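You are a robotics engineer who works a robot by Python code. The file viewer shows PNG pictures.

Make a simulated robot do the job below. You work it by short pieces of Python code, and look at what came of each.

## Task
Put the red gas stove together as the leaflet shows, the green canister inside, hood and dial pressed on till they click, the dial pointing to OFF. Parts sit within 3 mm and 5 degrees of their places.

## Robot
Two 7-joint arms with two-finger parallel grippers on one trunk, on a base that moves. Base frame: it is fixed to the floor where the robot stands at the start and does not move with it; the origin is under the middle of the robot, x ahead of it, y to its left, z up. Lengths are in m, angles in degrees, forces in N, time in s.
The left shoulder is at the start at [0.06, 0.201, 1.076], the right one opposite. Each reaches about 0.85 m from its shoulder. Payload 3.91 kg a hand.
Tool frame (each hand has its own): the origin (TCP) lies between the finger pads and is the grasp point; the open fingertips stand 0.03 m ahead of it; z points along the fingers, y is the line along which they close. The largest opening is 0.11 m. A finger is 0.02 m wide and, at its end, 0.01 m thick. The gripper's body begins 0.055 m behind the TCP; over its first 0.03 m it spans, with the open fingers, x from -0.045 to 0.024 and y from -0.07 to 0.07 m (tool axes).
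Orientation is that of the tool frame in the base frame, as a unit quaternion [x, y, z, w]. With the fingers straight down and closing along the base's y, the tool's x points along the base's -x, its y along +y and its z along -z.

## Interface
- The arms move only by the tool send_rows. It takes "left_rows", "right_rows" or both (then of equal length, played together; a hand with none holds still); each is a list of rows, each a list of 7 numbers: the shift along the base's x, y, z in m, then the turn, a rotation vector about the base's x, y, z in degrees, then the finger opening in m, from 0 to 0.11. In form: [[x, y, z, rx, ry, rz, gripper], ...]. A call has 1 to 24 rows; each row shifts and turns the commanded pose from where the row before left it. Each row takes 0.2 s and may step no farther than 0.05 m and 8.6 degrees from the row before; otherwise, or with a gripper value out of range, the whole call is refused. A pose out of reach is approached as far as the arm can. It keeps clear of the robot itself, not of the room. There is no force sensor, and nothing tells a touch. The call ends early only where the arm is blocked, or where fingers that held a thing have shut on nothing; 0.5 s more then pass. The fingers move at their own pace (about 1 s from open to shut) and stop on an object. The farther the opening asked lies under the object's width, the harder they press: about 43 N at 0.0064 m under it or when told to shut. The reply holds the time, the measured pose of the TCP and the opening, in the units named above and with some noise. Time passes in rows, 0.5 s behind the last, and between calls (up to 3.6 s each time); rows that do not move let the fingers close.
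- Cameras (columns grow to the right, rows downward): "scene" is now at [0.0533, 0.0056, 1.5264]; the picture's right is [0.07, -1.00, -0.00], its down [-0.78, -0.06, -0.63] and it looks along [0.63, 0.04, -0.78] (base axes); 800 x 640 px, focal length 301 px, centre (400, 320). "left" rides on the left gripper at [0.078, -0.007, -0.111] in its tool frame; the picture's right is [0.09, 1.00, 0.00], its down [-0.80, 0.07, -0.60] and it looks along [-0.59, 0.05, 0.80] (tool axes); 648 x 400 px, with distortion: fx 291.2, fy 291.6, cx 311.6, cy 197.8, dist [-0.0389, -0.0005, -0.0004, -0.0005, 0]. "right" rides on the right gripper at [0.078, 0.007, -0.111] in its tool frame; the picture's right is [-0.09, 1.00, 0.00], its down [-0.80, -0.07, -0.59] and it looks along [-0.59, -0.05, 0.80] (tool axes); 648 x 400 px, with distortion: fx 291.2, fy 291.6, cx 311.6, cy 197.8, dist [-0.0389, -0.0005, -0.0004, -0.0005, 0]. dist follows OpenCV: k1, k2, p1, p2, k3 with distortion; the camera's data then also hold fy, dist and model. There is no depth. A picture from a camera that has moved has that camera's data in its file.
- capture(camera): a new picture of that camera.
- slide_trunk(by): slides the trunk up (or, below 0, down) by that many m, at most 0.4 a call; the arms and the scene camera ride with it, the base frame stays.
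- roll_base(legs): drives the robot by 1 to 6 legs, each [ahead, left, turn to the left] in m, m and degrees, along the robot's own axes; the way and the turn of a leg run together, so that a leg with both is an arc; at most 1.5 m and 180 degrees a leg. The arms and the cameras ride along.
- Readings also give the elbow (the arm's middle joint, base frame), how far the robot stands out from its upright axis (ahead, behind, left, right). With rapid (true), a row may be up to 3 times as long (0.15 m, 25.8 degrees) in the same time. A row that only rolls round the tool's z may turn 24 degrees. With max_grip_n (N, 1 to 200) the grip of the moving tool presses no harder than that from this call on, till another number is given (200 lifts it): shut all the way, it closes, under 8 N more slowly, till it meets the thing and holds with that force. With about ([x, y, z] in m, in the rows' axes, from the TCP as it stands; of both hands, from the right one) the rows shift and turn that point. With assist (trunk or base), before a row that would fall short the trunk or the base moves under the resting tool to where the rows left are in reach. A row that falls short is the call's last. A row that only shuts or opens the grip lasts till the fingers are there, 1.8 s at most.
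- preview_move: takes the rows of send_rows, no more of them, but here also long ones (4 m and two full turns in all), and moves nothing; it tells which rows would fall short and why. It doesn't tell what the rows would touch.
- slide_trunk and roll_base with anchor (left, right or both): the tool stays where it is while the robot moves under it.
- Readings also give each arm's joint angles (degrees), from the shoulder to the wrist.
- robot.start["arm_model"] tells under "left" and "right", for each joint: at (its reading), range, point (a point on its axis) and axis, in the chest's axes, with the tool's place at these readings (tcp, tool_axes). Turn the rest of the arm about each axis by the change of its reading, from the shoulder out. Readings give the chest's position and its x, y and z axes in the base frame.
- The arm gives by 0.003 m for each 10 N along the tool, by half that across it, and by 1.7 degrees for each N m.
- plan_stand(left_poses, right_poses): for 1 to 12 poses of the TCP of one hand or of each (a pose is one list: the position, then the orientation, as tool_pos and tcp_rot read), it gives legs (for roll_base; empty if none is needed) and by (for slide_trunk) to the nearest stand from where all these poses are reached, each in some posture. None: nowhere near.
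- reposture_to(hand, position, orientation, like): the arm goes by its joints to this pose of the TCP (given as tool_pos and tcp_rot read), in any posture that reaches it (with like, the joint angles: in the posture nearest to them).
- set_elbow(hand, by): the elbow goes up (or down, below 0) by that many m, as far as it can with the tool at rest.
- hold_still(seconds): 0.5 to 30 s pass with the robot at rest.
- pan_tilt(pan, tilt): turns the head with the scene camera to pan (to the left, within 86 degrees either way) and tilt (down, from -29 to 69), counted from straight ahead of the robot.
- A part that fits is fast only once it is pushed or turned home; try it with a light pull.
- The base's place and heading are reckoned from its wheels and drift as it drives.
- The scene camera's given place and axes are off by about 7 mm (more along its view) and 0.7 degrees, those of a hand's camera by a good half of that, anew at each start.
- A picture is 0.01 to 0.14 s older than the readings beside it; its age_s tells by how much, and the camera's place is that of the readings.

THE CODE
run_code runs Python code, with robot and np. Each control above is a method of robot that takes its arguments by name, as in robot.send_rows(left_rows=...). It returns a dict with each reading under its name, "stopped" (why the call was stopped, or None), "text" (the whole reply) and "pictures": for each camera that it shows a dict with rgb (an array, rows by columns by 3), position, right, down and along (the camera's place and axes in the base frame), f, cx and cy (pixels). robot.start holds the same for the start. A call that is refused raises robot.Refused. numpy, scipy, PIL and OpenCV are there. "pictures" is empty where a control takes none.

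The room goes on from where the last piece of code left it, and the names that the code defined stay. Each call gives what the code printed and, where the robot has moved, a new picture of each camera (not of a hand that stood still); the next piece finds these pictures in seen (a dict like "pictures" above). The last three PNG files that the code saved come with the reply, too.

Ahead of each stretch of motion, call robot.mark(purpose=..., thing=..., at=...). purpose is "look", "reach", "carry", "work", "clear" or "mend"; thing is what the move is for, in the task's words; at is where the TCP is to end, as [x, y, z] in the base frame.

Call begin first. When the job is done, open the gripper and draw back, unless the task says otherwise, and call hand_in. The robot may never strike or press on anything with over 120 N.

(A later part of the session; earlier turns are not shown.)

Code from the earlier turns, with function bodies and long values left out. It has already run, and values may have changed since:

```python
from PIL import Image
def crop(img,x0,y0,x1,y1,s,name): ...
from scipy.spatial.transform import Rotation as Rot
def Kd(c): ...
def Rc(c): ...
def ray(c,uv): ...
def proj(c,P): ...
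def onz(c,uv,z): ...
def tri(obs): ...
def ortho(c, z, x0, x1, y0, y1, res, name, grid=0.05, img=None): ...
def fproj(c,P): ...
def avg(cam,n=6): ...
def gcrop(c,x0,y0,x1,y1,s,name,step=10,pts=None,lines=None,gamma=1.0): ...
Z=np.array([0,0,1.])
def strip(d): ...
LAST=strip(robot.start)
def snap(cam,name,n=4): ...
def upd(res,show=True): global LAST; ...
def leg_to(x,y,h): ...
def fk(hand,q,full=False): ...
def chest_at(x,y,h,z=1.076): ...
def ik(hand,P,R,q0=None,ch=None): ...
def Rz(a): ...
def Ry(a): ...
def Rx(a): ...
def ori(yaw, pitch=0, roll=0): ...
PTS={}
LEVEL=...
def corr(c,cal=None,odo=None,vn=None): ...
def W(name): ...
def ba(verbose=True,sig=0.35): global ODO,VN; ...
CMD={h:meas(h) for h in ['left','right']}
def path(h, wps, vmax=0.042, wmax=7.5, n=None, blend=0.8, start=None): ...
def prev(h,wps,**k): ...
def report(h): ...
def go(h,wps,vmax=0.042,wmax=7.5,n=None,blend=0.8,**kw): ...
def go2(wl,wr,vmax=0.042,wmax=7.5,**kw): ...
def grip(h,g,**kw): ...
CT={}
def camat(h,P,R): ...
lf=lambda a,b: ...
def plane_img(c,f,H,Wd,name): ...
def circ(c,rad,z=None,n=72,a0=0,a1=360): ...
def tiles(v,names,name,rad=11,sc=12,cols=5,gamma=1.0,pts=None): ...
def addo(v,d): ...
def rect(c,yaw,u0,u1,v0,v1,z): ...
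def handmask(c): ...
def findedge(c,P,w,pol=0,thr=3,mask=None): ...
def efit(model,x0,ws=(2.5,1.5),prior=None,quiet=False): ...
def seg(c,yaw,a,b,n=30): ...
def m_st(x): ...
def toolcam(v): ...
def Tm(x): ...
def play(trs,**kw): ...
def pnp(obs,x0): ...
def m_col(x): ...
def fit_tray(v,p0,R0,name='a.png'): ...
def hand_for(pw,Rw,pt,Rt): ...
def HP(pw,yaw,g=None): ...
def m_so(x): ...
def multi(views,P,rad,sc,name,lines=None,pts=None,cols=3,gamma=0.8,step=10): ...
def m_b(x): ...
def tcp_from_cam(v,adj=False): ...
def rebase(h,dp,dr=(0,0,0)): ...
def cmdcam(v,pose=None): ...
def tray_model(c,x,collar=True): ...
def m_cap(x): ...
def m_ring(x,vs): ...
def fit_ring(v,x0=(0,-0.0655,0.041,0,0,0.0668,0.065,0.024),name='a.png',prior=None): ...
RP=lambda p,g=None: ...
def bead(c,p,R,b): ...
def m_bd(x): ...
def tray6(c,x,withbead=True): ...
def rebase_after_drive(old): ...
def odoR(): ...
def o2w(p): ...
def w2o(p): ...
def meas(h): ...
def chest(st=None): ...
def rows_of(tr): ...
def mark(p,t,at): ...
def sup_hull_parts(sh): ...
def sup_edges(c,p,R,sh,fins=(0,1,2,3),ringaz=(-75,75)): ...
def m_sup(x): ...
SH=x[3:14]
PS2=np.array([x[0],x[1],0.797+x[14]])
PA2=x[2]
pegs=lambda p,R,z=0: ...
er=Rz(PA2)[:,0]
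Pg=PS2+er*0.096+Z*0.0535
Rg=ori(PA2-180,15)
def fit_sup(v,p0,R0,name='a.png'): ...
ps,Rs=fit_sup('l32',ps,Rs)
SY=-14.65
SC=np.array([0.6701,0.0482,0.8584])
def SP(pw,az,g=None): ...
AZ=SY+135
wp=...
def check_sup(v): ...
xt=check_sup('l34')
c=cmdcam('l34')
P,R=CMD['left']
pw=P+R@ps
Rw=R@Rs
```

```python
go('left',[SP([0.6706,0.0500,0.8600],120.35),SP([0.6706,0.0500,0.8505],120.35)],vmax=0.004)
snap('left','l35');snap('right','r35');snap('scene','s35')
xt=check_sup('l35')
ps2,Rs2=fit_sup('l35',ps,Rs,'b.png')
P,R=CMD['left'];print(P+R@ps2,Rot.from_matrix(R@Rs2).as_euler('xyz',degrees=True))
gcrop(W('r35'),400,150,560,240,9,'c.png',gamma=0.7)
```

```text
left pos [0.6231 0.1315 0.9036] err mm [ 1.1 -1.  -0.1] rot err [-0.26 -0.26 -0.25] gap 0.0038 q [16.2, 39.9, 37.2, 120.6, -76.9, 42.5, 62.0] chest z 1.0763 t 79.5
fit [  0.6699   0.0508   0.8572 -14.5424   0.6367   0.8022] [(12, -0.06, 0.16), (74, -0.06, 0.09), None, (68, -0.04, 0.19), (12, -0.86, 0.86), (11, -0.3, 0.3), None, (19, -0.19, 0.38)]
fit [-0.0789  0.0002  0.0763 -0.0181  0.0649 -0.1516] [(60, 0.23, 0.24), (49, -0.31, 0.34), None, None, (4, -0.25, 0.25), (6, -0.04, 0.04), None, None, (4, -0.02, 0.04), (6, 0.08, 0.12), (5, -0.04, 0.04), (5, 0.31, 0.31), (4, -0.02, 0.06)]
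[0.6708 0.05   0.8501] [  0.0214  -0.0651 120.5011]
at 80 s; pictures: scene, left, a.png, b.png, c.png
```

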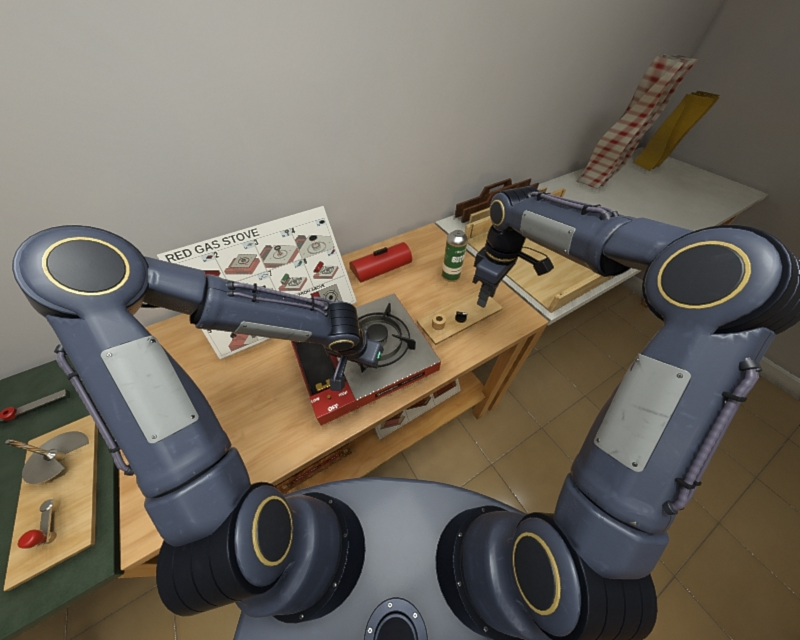

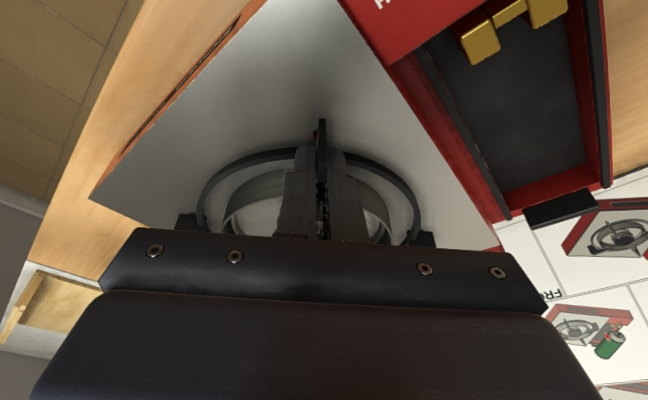

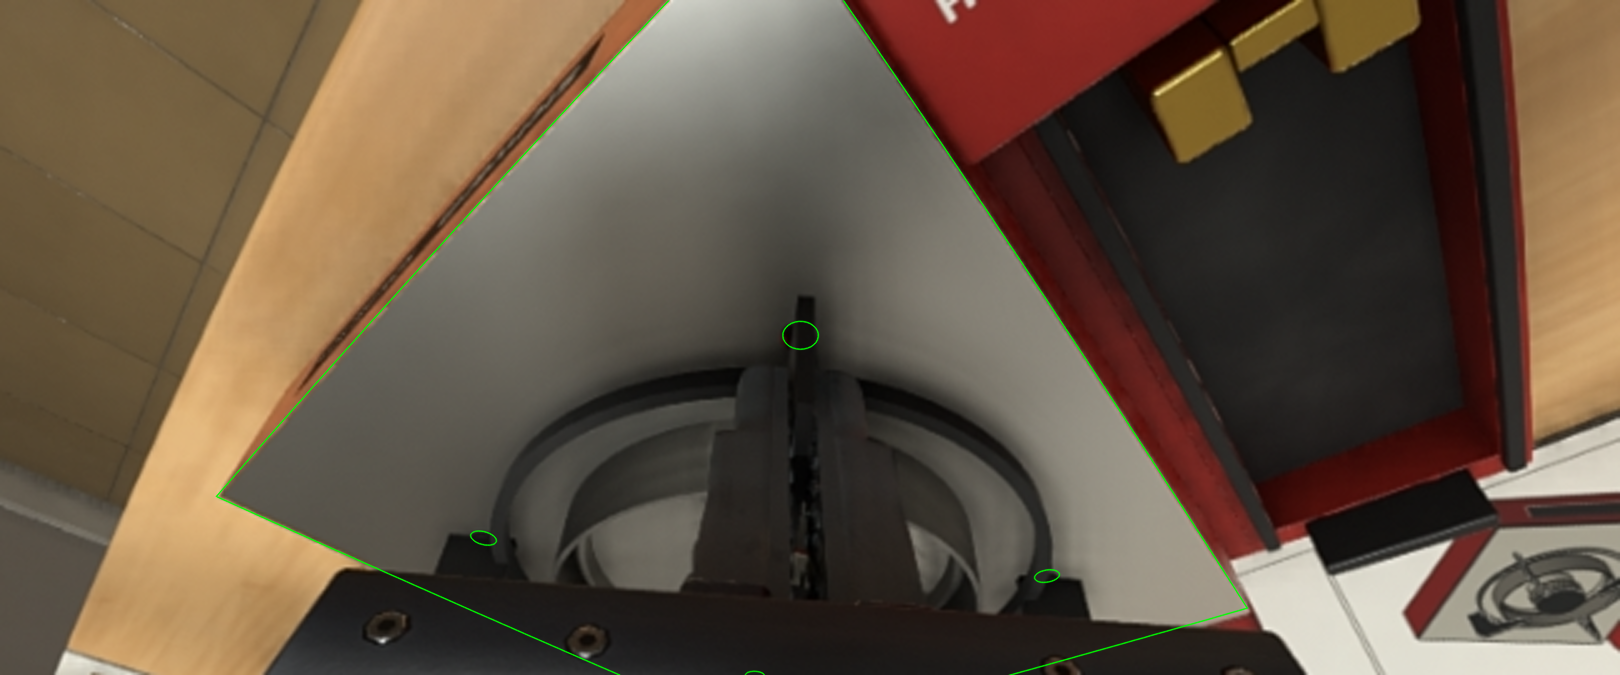

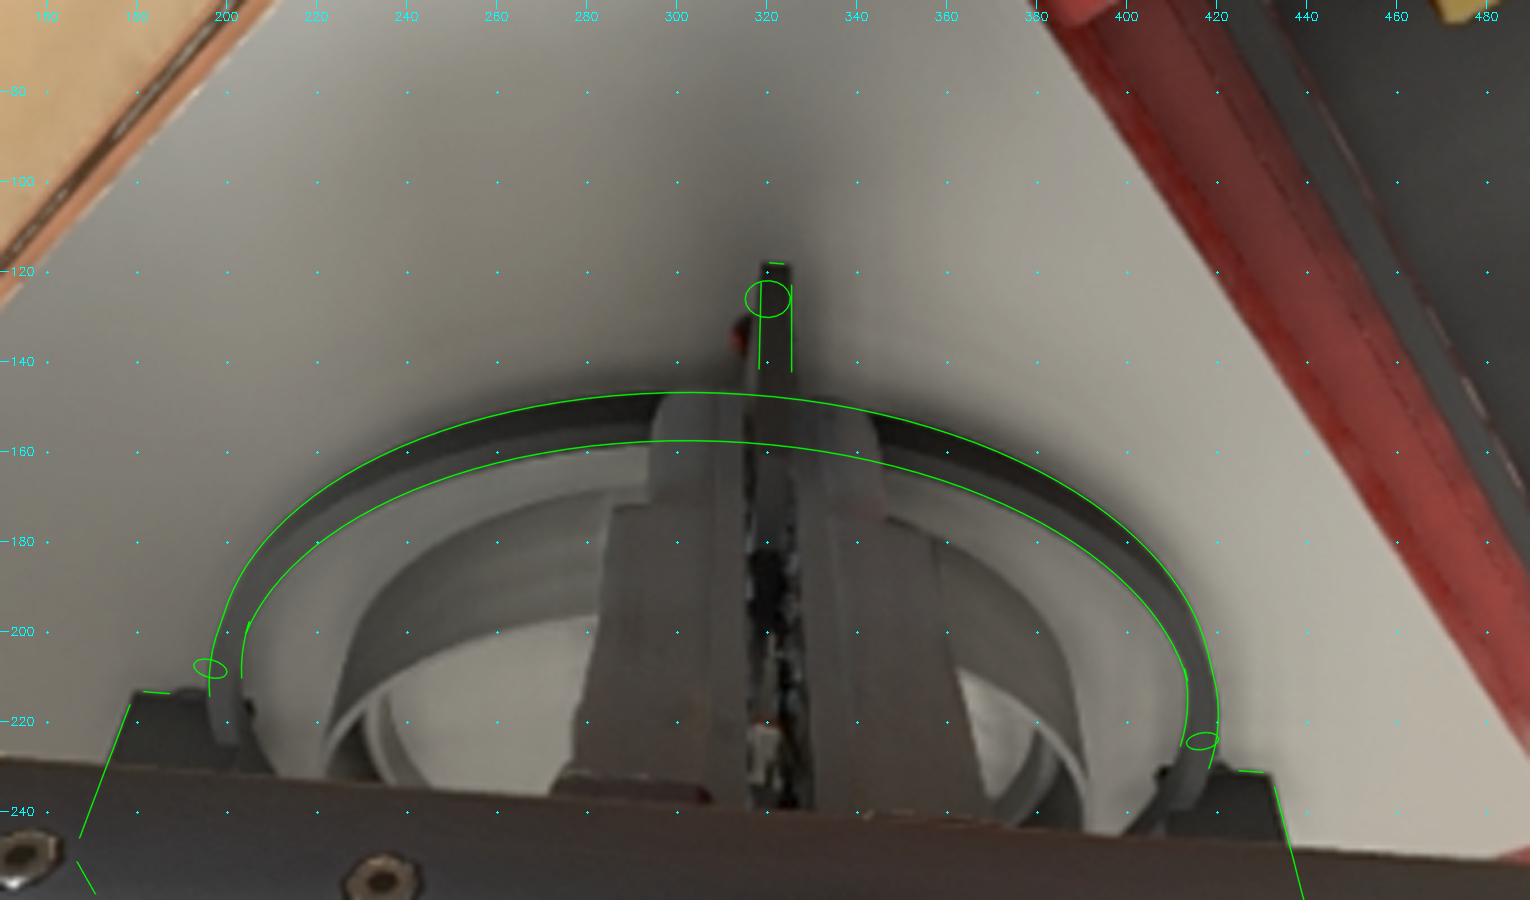

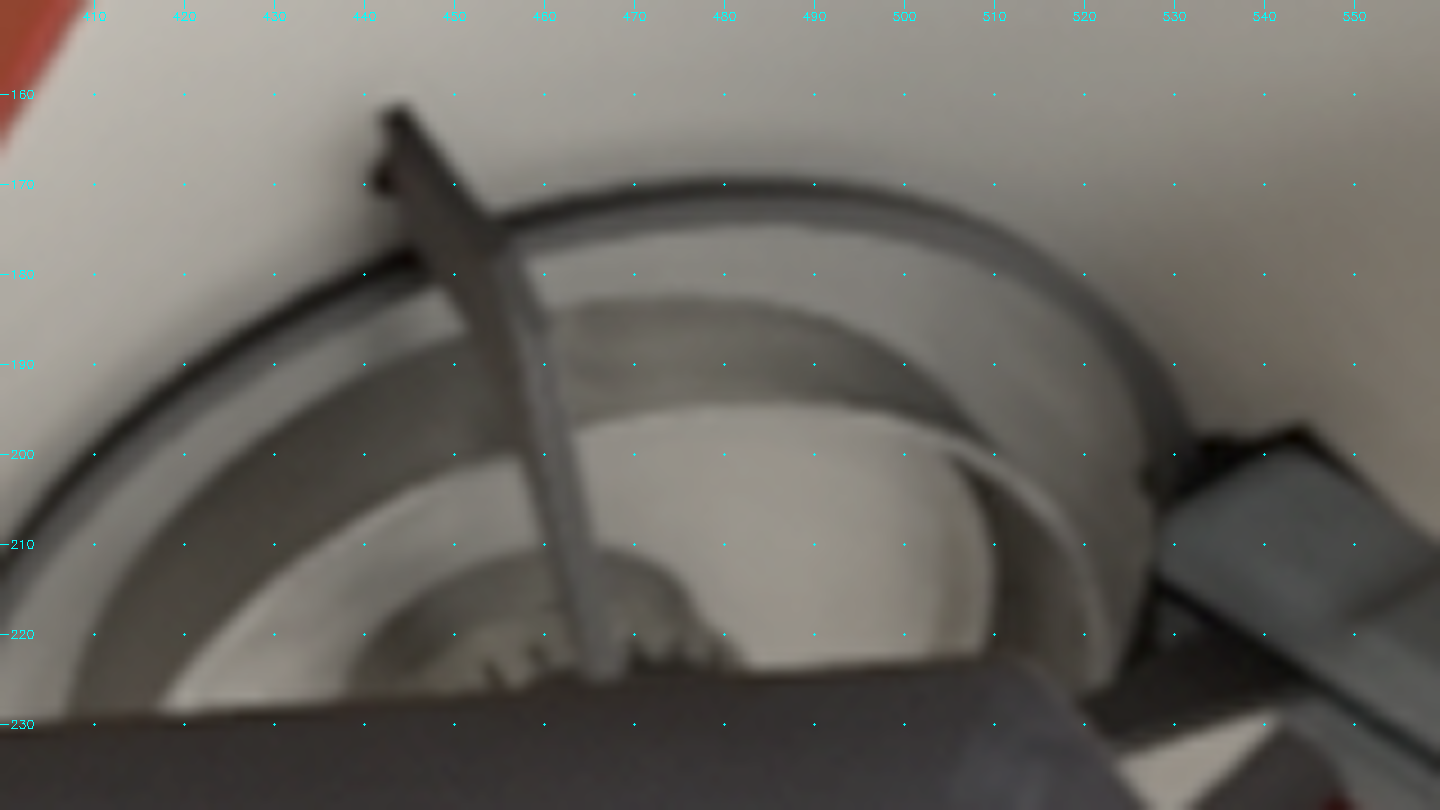

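```python
gcrop(W('l35'),370,0,640,240,6,'a.png',step=20,gamma=0.55)
gcrop(W('l29'),280,0,480,215,6,'b.png',step=20,gamma=0.55)
Image.fromarray(np.hstack([gcrop(W('r15'),490,0,648,130,6,None,step=20,gamma=0.55),gcrop(W('l12'),170,20,290,150,6,None,step=20,gamma=0.55)])).save('c.png')
```

```text
at 80 s; pictures: a.png, b.png, c.png
```

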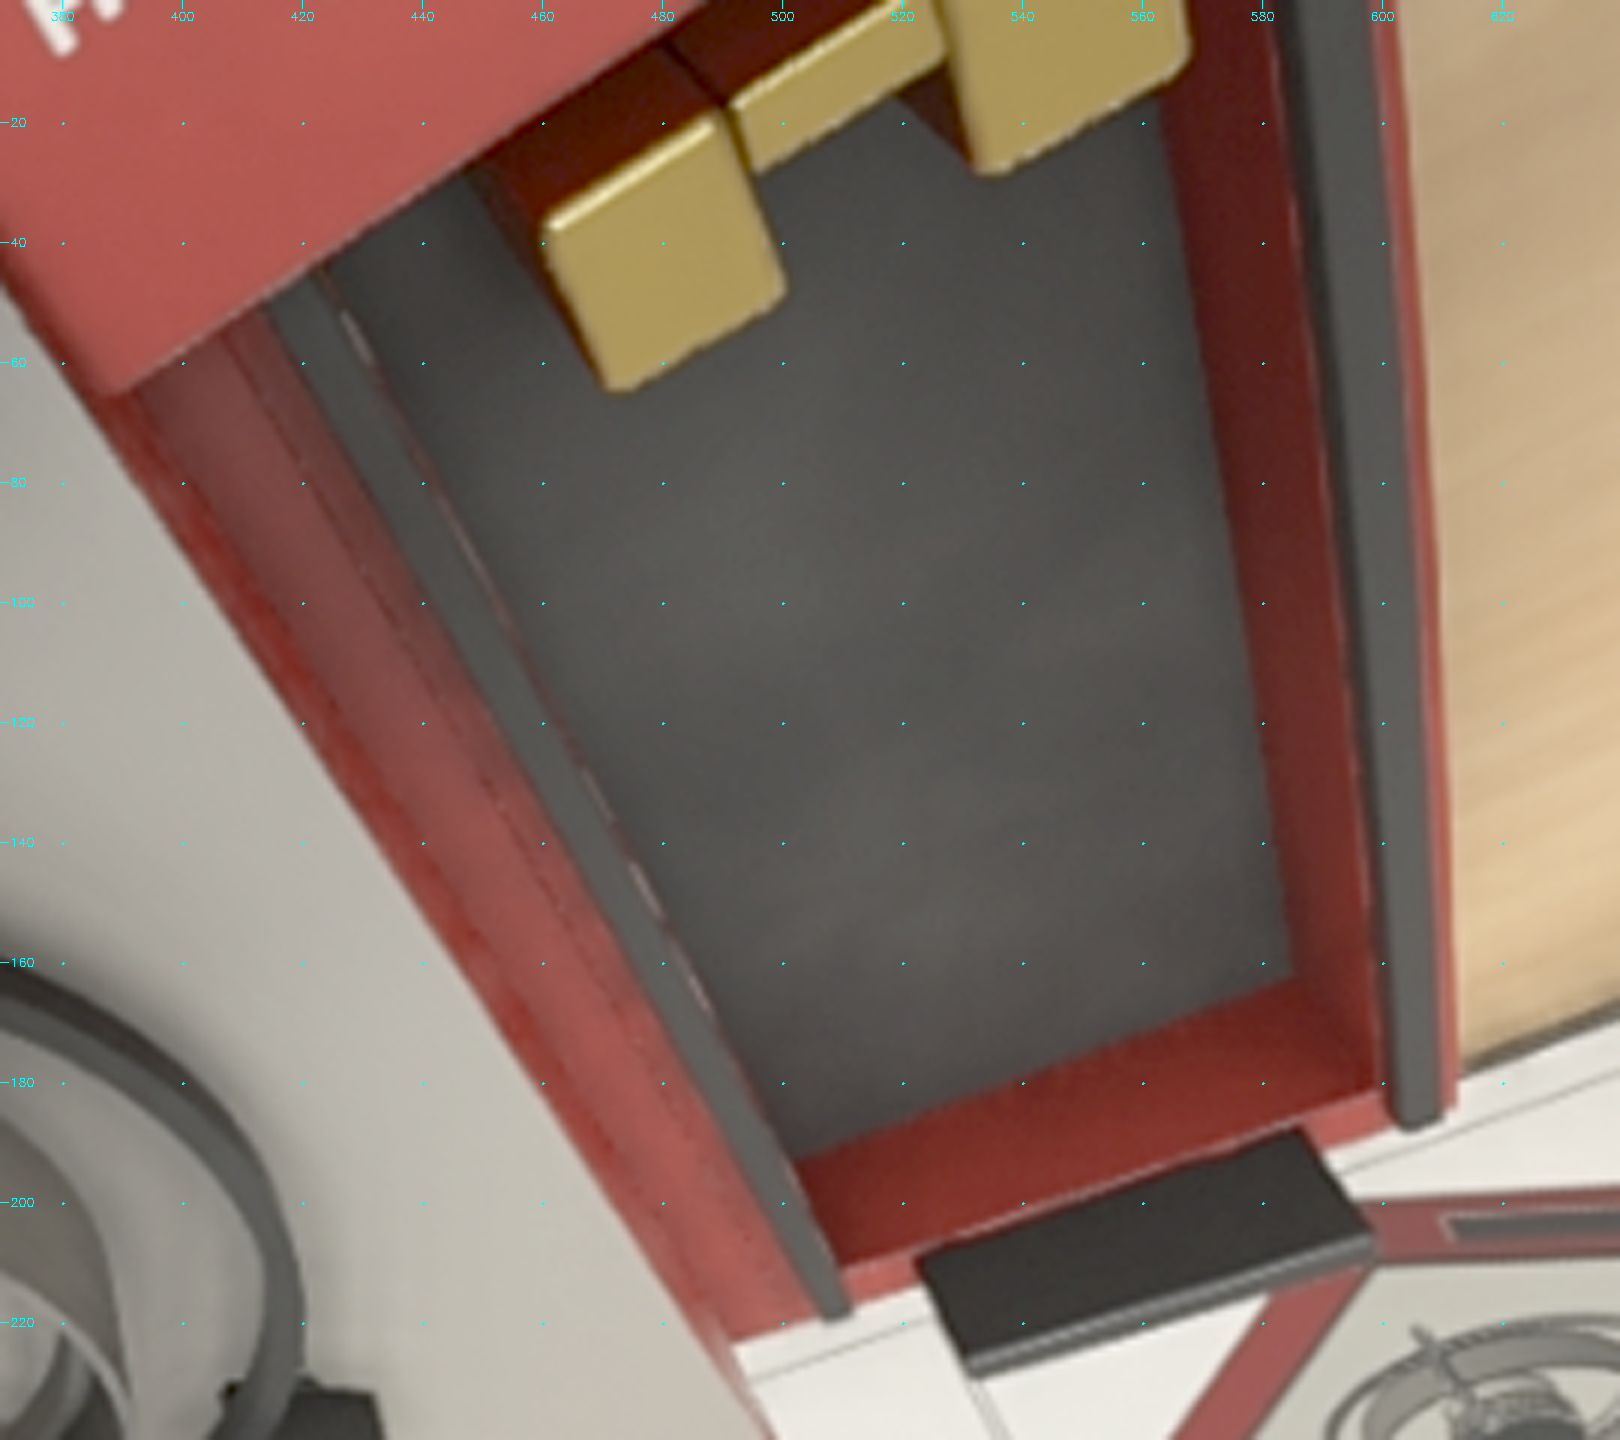

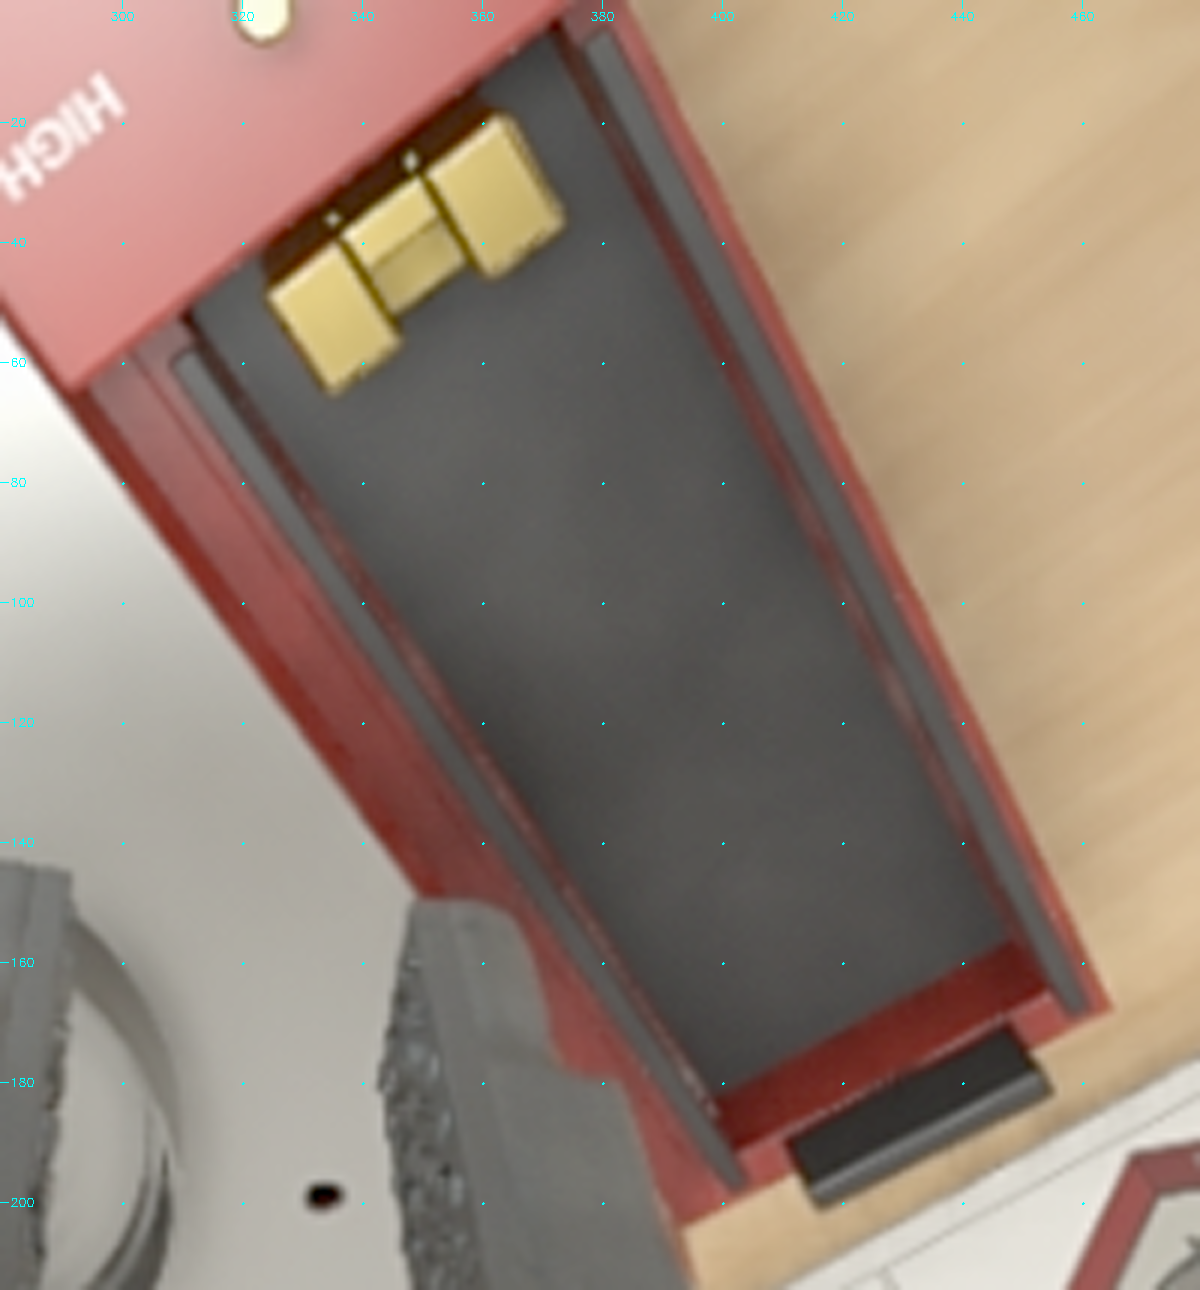

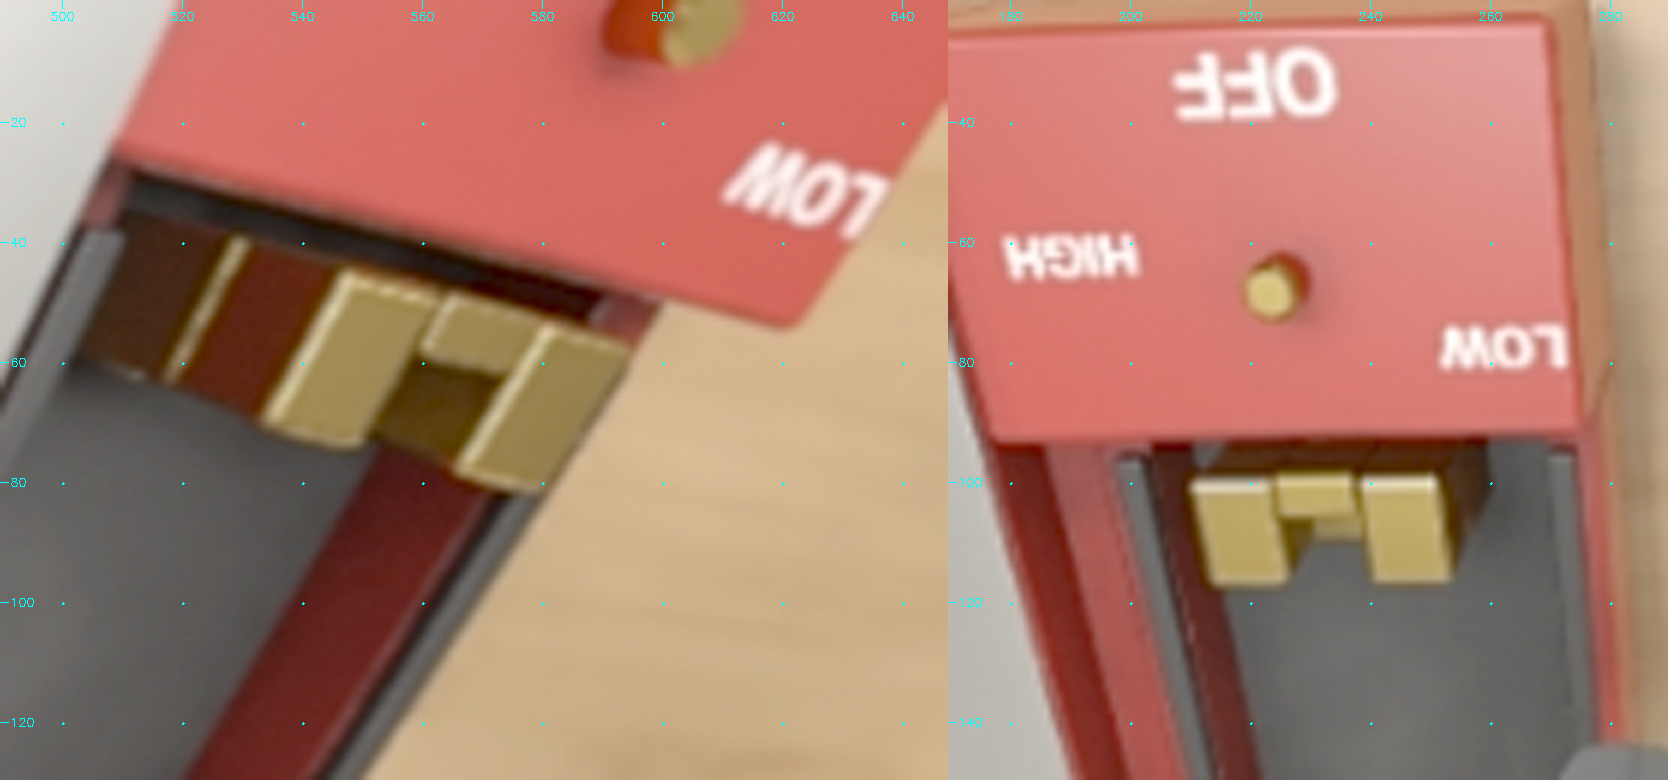

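```python
addo('l35',{'brR_BR':(471.5,65.8),'brR_BL':(501.3,48.8),'brL_BR':(533.5,29.7),'brL_BL':(568.3,9.3),'brM_BR':(495,28.5),'2boxBR':(388,65.5),'floorBL':(585.3,161.7),'wallBL':(612.6,183.8),'railLb':(606.3,187.2),'railRb':(509.3,219.0),'tabFR':(522,209.7),'tabFL':(586,186.7),'tabTR':(532.5,229.5),'tabTL':(599,208.3)})
addo('l29',{'brR_BR':(335,65.7),'brR_BL':(346.6,56.6),'brL_BR':(361.3,46.3),'brL_BL':(374,36.7),'brM_BR':(340.7,44.7),'2boxBR':(291.7,64.8),'floorBL':(448,156),'wallBL':(465,167.7),'railLb':(459.3,168.3),'railRb':(402.3,197.3),'tabFR':(410.3,189.3),'tabFL':(447.2,169.6),'tabTR':(416.2,201.2),'tabTL':(455.2,181.7),'railLf':(379,5.5),'railRf':(310,59),'2spindle':(323.6,2.0)})
addo('r15',{'brR_BR':(533,70.5),'brR_BL':(549,74.3),'brL_BR':(565.3,78),'brL_BL':(579.3,82),'2boxBL':(621.3,54.8),'railRf':(507,38),'2hFR':(429.8,26.2),'2trBL':(168.2,226.8)})
addo('l12',{'brR_BR':(213,117.3),'brR_BL':(226.2,116.8),'brL_BR':(240.4,116.5),'brL_BL':(253.5,116),'railLf':(271.6,95),'railRf':(200,96),'2boxFL':(269.5,22.7)})
addo('r1',{'floorBL':(518,193.7),'tabTL':(524.7,212.8)})
addo('l1',{'wallBL':(277.7,162.7),'tabTR':(234,160),'tabTL':(265.3,165.3),'railLb':(274,160.3),'railRb':(228.7,153.3)})
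addo('l35',{'2trBR':(87.3,198.3),'2trFL':(498.7,243)})
LEVEL+= [['brR_BR','brR_BL','brL_BR','brL_BL','brM_BR'],['railLb','railRb','railLf','railRf'],['tabFR','tabFL','wallBL'],['tabTR','tabTL'],['2boxBR','2boxBL']]
ba(verbose=None)
H2=np.array([PTS['2'+k] for k in['hFR','hFL','hBL','hBR']]);SC=H2.mean(0);d=H2[1]-H2[0]+H2[2]-H2[3];e=H2[0]-H2[3]+H2[1]-H2[2]
print(SC,np.degrees(np.arctan2(d[1],d[0])),np.degrees(np.arctan2(e[1],e[0]))-90)
toS=lambda P:(np.array(P)-[SC[0],SC[1],0])@Rz(SY)
frS=lambda P:np.array(P,float)@Rz(SY).T+[SC[0],SC[1],0]
for k in PTS:
    if k[:2] in('br','fl','wa','ra','ta','2b','2s'): print(k,toS(PTS[k]))
cn=np.array([0.745,-0.335,0.88])
multi(['s29','s21','l0','r3','r14','r29'],cn,55,5,'a.png',step=20)
multi(['s29','s21','l1','r28','l2','r25'],[0.95,-0.18,0.82],100,2.8,'b.png',step=20)
```

```text
cost 92.59529917931788 n 260
scene [ 7.2 -0.2  6.9] [-0.12  0.3   0.35] +- [1.6 1.9 1. ] [0.14 0.11 0.08]
left [-2.8 -1.6 -4.3] [-0.   -0.3  -0.19] +- [0.3 0.3 0.4] [0.09 0.08 0.06]
right [2.5 1.1 6.2] [-0.02  0.06  0.06] +- [0.3 0.3 0.4] [0.1  0.07 0.06]
{0: (array([-4. ,  0.2]), np.float64(0.31)), 2: (array([-3.5, -2.9]), np.float64(-0.79))}
[0.67   0.0485 0.8585] -14.664864127315083 -14.628045532305919
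2spindle [-0.1006  0.168   0.8639]
2boxBR [-0.0776  0.1177  0.8554]
2boxBL [-0.0778  0.2101  0.8552]
brR_BR [-0.0553  0.1487  0.8595]
brR_BL [-0.0554  0.1617  0.8596]
brL_BR [-0.0554  0.1752  0.8594]
brL_BL [-0.0552  0.1884  0.859 ]
brM_BR [-0.0662  0.162   0.8595]
floorBL [0.1231 0.2029 0.8144]
wallBL [0.1337 0.2114 0.8364]
railLb [0.1279 0.2051 0.8403]
railRb [0.1275 0.132  0.8403]
tabFR [0.125  0.1445 0.8367]
tabFL [0.1238 0.1931 0.8365]
tabTR [0.1297 0.1448 0.8555]
tabTL [0.1303 0.1933 0.855 ]
railLf [-0.0699  0.205   0.8402]
railRf [-0.0698  0.1321  0.8399]
at 80 s; pictures: a.png, b.png
```

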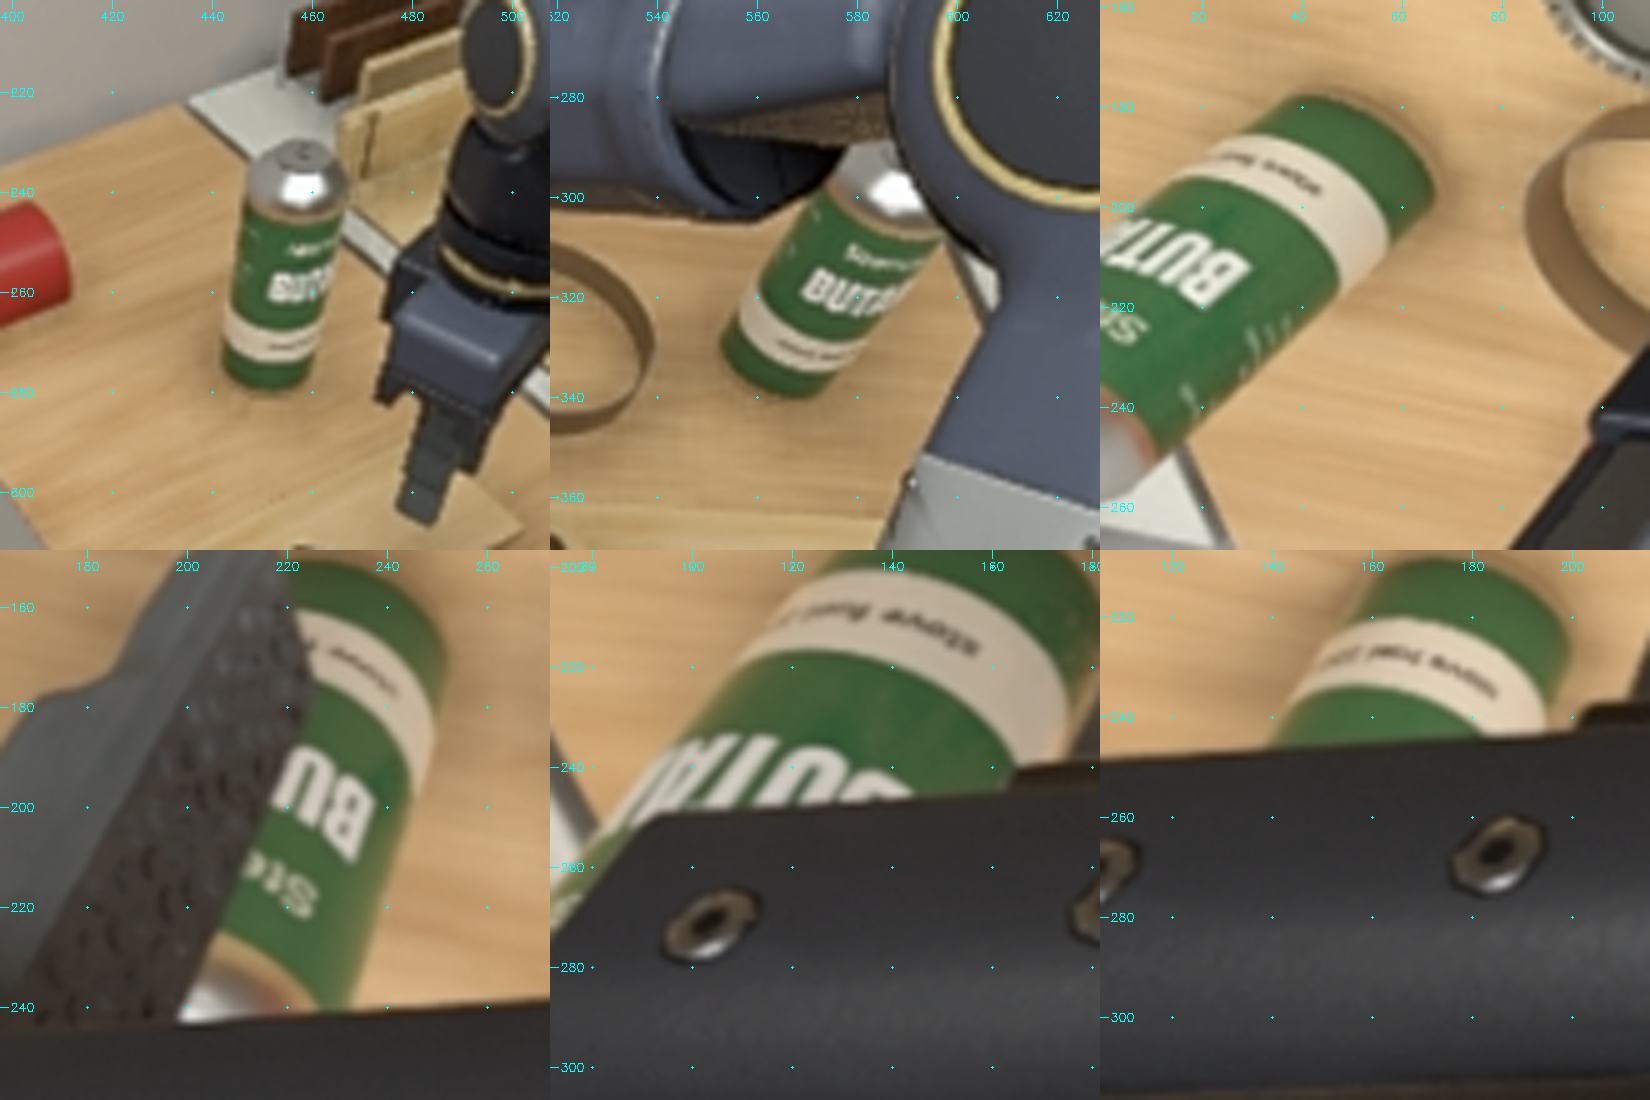

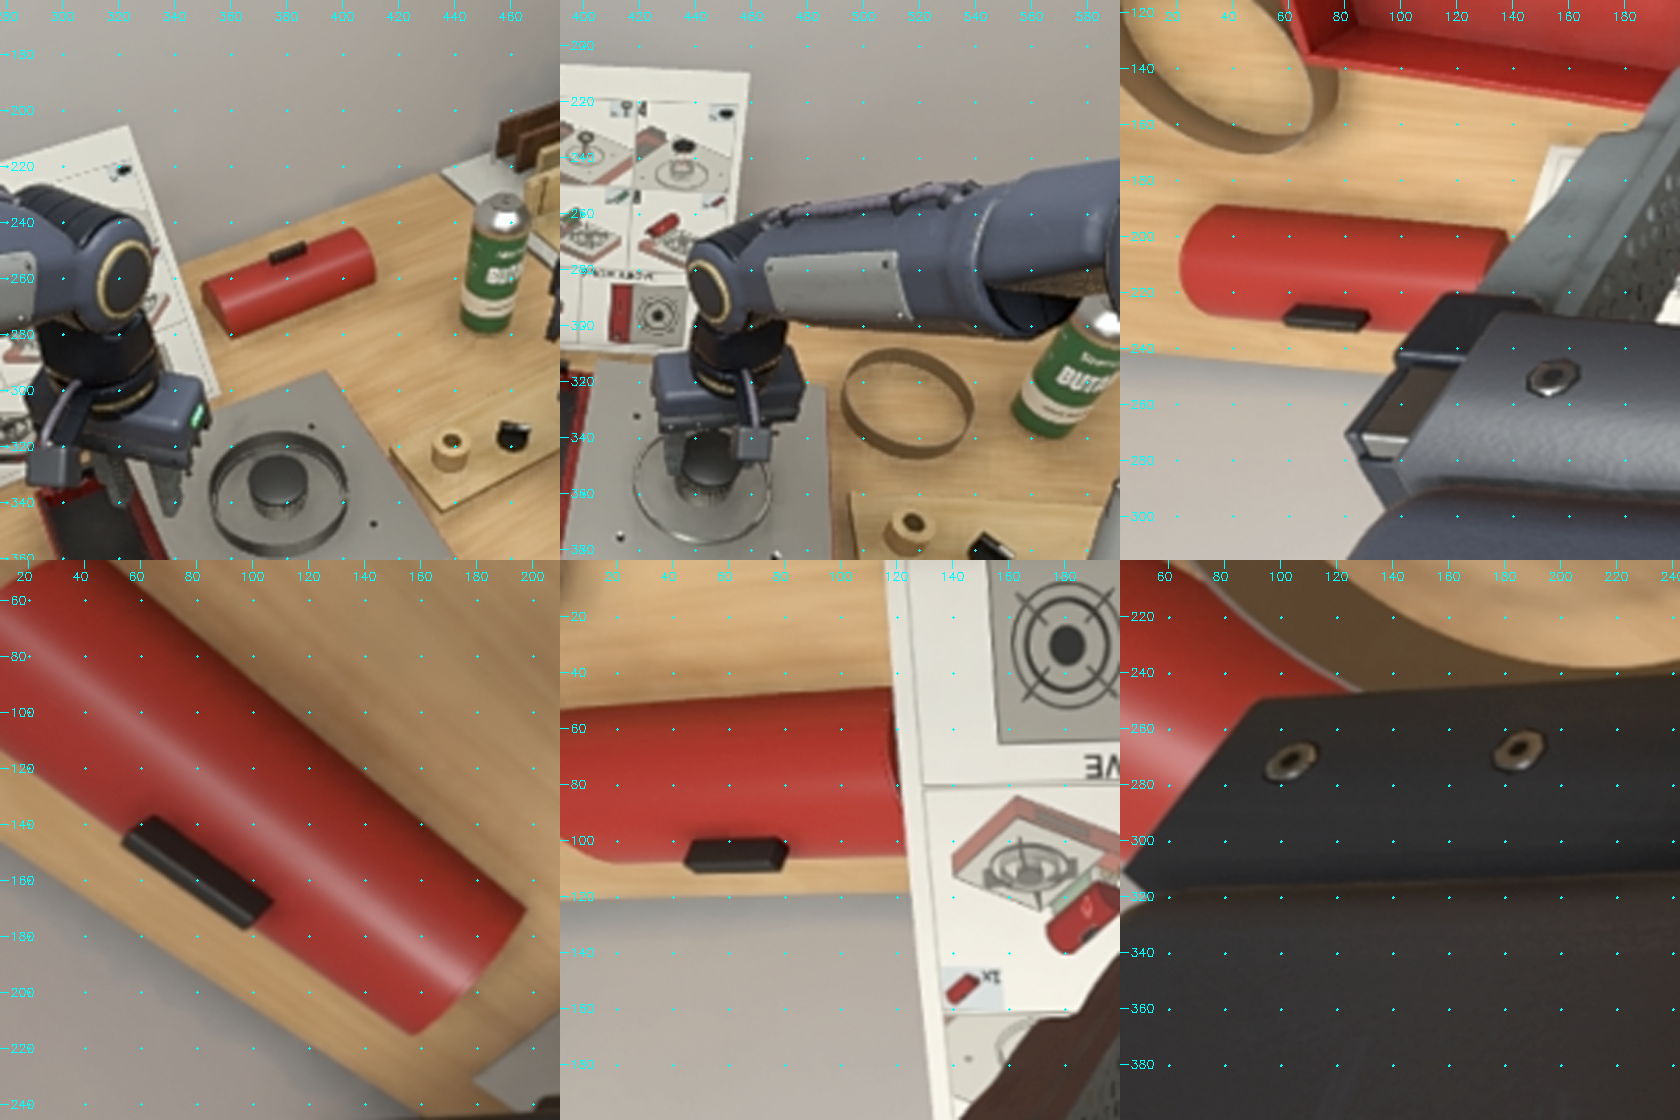

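```python
def cyl_edges(c,p,R,r,z0,z1,circles=(),n=25):
    q=R.T@(c['position']-p);az=np.arctan2(q[1],q[0]);da=np.arccos(r/np.hypot(q[0],q[1]));T=lambda P:np.array(P)@R.T+p;o=[]
    for a in(az-da,az+da): o.append((c,T(np.linspace([r*np.cos(a),r*np.sin(a),z0],[r*np.cos(a),r*np.sin(a),z1],n))))
    for z in circles:o.append((c,T(circ([0,0,z],r,a0=np.degrees(az-da*0.85),a1=np.degrees(az+da*0.85),n=30))))
    return o
cs={v:W(v) for v in['s29','s28','r3','r14','r29','l0']}
def m_can(x): return sum([cyl_edges(c,np.array([x[0],x[1],0]),np.eye(3),x[2],0.85,0.93,x[3:7]) for c in cs.values()],[])
xc=efit(m_can,[0.757,-0.345,0.033,0.798,0.82,0.843,0.945],ws=(4,3,2,1.2))
CP=np.array([xc[0],xc[1],0.797])
multi(['s29','s28','s1'],CP+Z*0.13,28,10,'a.png',lines=[circ(CP,xc[2],xc[6]),circ(CP,0.017,0.974),circ(CP,0.003,0.982)])
ct=corr(CT['right'])
for uv in[(413.4,129),(430,129),(437,134),(451,153),(466,155),(500,200)]:
    o,v=ray(ct,uv);print(uv,o+v*(0.01-o[0])/v[0])
th=72
for al in[-30,-45,-60]:
    Rp=ori(al+180,-th);Pp=CP+Z*0.112-Rp[:,2]*0.022
    for q7 in(-150,150): print(al,ik('right',Pp,Rp,q0=[0,70,0,50,0,-20,q7]))
Rb=ori(SY,90-th);Pb=frS([0.011,0.1685,0.852])-Rb[:,2]*0.022
print(Pb,ik('right',Pb,Rb))
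for P_,R_ in[([0.76,0.47,1.03],ori(-65,15)),([0.74,0.45,1.02],ori(-55,10))]:
    c=camat('left',P_,R_);print(ik('left',P_,R_),fproj(c,frS([[-0.06,0.1685,0.86],[0.125,0.1685,0.86],[0.125,0.1685,0.91]])))
```

```text
fit [ 0.7476 -0.3392  0.0315  0.8037  0.8313  0.858   0.9451] [(25, 0.15, 0.15), (24, 0.06, 0.31), (30, 0.08, 0.16), (30, 0.19, 0.19), (30, 0.11, 0.12), (29, 0.4, 0.4), (25, 0.11, 0.11), (23, 0.07, 0.33), (30, -0.07, 0.26), (30, -0.02, 0.1), (30, -0.09, 0.15), (29, 0.11, 0.12), (19, 0.08, 0.2), None, (22, 0.03, 0.09), (18, 0.05, 0.05), (14, -0.06, 0.06), (3, -0.27, 0.27), None, (10, -0.69, 0.69), (18, -0.11, 0.21), (18, -0.08, 0.18), (18, 0.02, 0.22), None, None, None, (19, 0.33, 0.33), (19, 0.42, 0.42), (9, 0.62, 0.62), None, (25, -0.6, 0.62), (11, -0.06, 0.26), (30, -0.55, 0.55), (30, -0.55, 0.55), (30, -0.32, 0.32), (11, -0.49, 0.49)]
(413.4, 129) [0.01   0.0548 0.0299]
(430, 129) [0.01   0.0626 0.0284]
(437, 134) [0.01   0.0639 0.0223]
(451, 153) [0.01   0.0632 0.0031]
(466, 155) [0.01   0.0685 0.0006]
(500, 200) [ 0.01    0.0667 -0.0306]
-30 (array([  -1.1,   75.7,   -6.8,   50. ,  -36.5,  -17.7, -162.7]), 0.0)
-30 (array([ 10.4,  77.2,  21.7,  50. , -18.9, -11.5, 153. ]), 0.0)
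-45 (array([ -19.1,   82.4,  -39.3,   51.3,   12.1,  -16.8, -170. ]), 0.0)
-45 (array([ -6. ,  77. ,  -5.8,  51.3,  23.8, -21.8, 145.4]), 0.0)
-60 (array([ -30.3,  102.5,  -86.3,   44.1,   11.8,    5. , -114.4]), 0.0)
-60 (array([ -5.1,  82.1,   9.5,  44.2,  48.4, -38.2, 114.1]), 0.0)
[0.7167 0.2105 0.8729] (array([-53.3,  71.4,  -6.1,  74. , -22.8,  35.2,  36.9]), 0.0)
(array([ 35.1,  -5.3, -12.9, 114.3,  -0.3,  50.5, -70.3]), 0.0) [[154.6772 166.4196]
 [267.5294 224.1754]
 [263.547  251.7483]]
(array([ 30.8,  -6.5,  -9.4, 119.3, -11.1,  48.2, -45.8]), 0.0) [[140.0179 162.9365]
 [250.0568 239.8386]
 [244.286  268.8747]]
at 80 s; pictures: a.png
```

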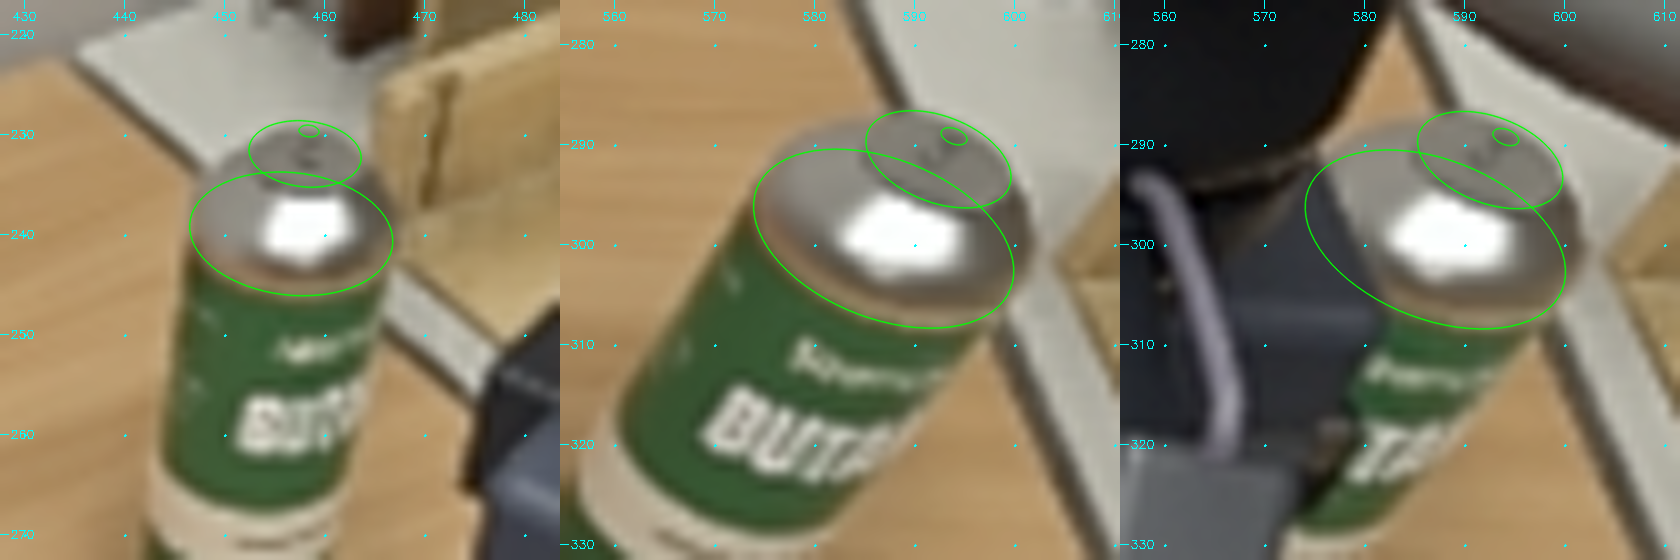

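```python
PLo=np.array([0.75,0.46,1.03]);RLo=ori(-50,16)
c=camat('left',PLo,RLo);print(ik('left',PLo,RLo),fproj(c,frS([[-0.06,0.1685,0.86],[0.125,0.1685,0.86],[0.125,0.1685,0.91]])))
P,R=CMD['left'];prev('left',[(P+Z*0.07,None,0.02),(PLo,RLo,None)])
def simq(h,tr,q=None):
    q=np.array(q if q is not None else LAST[h+'_joint angles']);out=[]
    for p,R,g in tr[1:]:
        q,e=ik(h,p,R,q);out.append((q,e))
    return out
for al in[-55,-65]:
    Rp=ori(al+180,-th);Pp=CP+Z*0.112-Rp[:,2]*0.022;ap=Rz(al)[:,0]
    wp=[(Pp-ap*0.11+Z*0.05,Rp,0.1),(Pp,None,None)]
    tr=path('right',wp);print(al,len(tr))
    for q,e in simq('right',tr)[::3]:print(q,e)
    prev('right',wp)
```

```text
(array([ 22. ,  -9.3, -21.3, 119.3,  -7.3,  45.2, -47.4]), 0.0) [[116.0691 125.7331]
 [228.4559 208.7583]
 [221.5145 236.9357]]
every row is in reach
-55 23
[ -3.   39.8  12.1  74.7 -30.1  72.9 -33.7] 0.0
[ -9.2  44.    9.6  73.8 -43.5  70.5 -40. ] 0.0
[-14.5  47.7   6.3  75.4 -57.9  65.1 -45.4] 0.0
[-18.6  51.1   1.8  78.4 -73.7  57.7 -48.1] 0.0
[-21.5  54.7  -3.8  81.7 -92.7  49.7 -46.8] 0.0
[ -21.8   58.6   -8.8   83.4 -117.2   43.7  -41. ] 0.0
[ -17.5   65.6  -10.8   75.5 -138.3   38.7  -37.5] 0.0
[ -11.8   80.3  -12.3   47.6 -129.1   27.1  -49.1] 0.0
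every row is in reach
-65 22
[ -3.1  39.9  12.1  74.5 -30.1  73.1 -33.6] 0.0
[-10.3  45.6   9.2  71.6 -43.6  72.6 -39.6] 0.0
[-16.4  51.    5.5  70.9 -57.5  69.2 -45.5] 0.0
[-21.1  55.8   0.9  71.9 -72.   63.4 -49.6] 0.0
[-24.4  60.5  -4.7  73.6 -88.2  56.1 -50.8] 0.0
[ -26.    65.3  -11.    74.5 -107.8   49.   -48.2] 0.0
[ -19.4   76.5  -13.7   56.6 -114.9   40.   -53.2] 0.0
every row is in reach
at 80 s; pictures: scene
```

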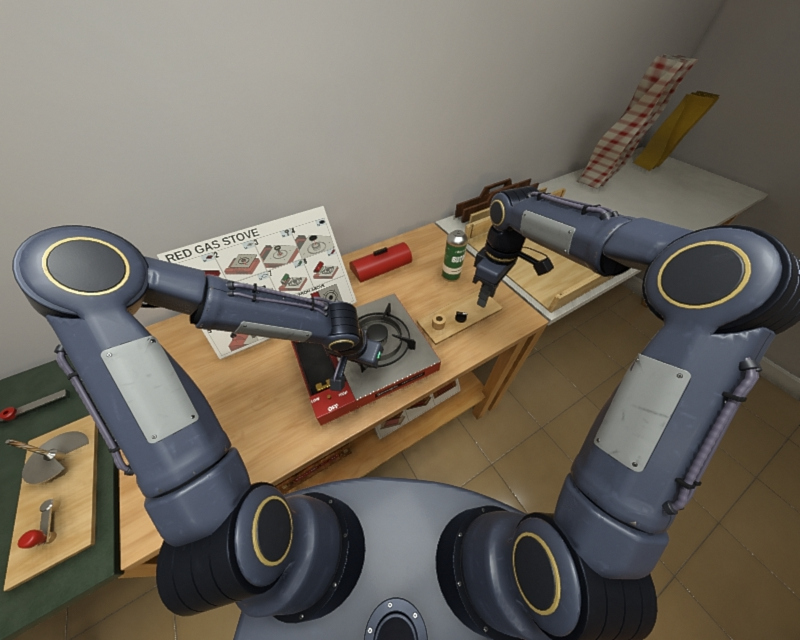

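```python
al=-55;Rp=ori(al+180,-th);Pp=CP+Z*0.112-Rp[:,2]*0.022;ap=Rz(al)[:,0]
P,R=CMD['left']
mark('clear','pan support',PLo)
grip('left',0.022)
mark('reach','green canister',Pp)
go2([(P-R[:,2]*0.05+Z*0.02,None,None),(PLo,RLo,None)],[(Pp-ap*0.10+Z*0.03,Rp,0.1)])
snap('left','l36');snap('right','r36');snap('scene','s36')
c=cmdcam('r36')
gcrop(c,200,40,420,260,6,'a.png',step=20,lines=[circ(CP,xc[2],xc[6]),circ(CP,0.017,0.972),circ(CP,0.003,0.979),circ(CP,xc[2],xc[5])])
gcrop(W('s36'),285,285,445,430,8,'b.png')
```

```text
left pos [0.6223 0.1329 0.9032] err mm [ 0.3  0.4 -0.5] rot err [-0.14 -0.05 -0.15] gap 0.0218 q [16.3, 39.9, 37.1, 120.6, -76.9, 42.5, 61.8] chest z 1.0763 t 80.5
left pos [0.7484 0.4586 1.0291] err mm [-1.6 -1.4 -0.9] rot err [ 0.04  0.04 -0.19] gap 0.0218 q [66.1, -9.5, 17.7, 119.7, 4.0, 45.0, -58.0] chest z 1.0755 t 85.3
right pos [ 0.678  -0.2403  0.9452] err mm [-0.2 -0.1 -0.6] rot err [ 0.13  0.23 -0.07] gap 0.0983 q [-20.2, 65.2, -14.0, 79.8, -139.5, 40.1, -32.4] chest z 1.0755 t 85.3
at 85 s; pictures: scene, right, left, a.png, b.png
```

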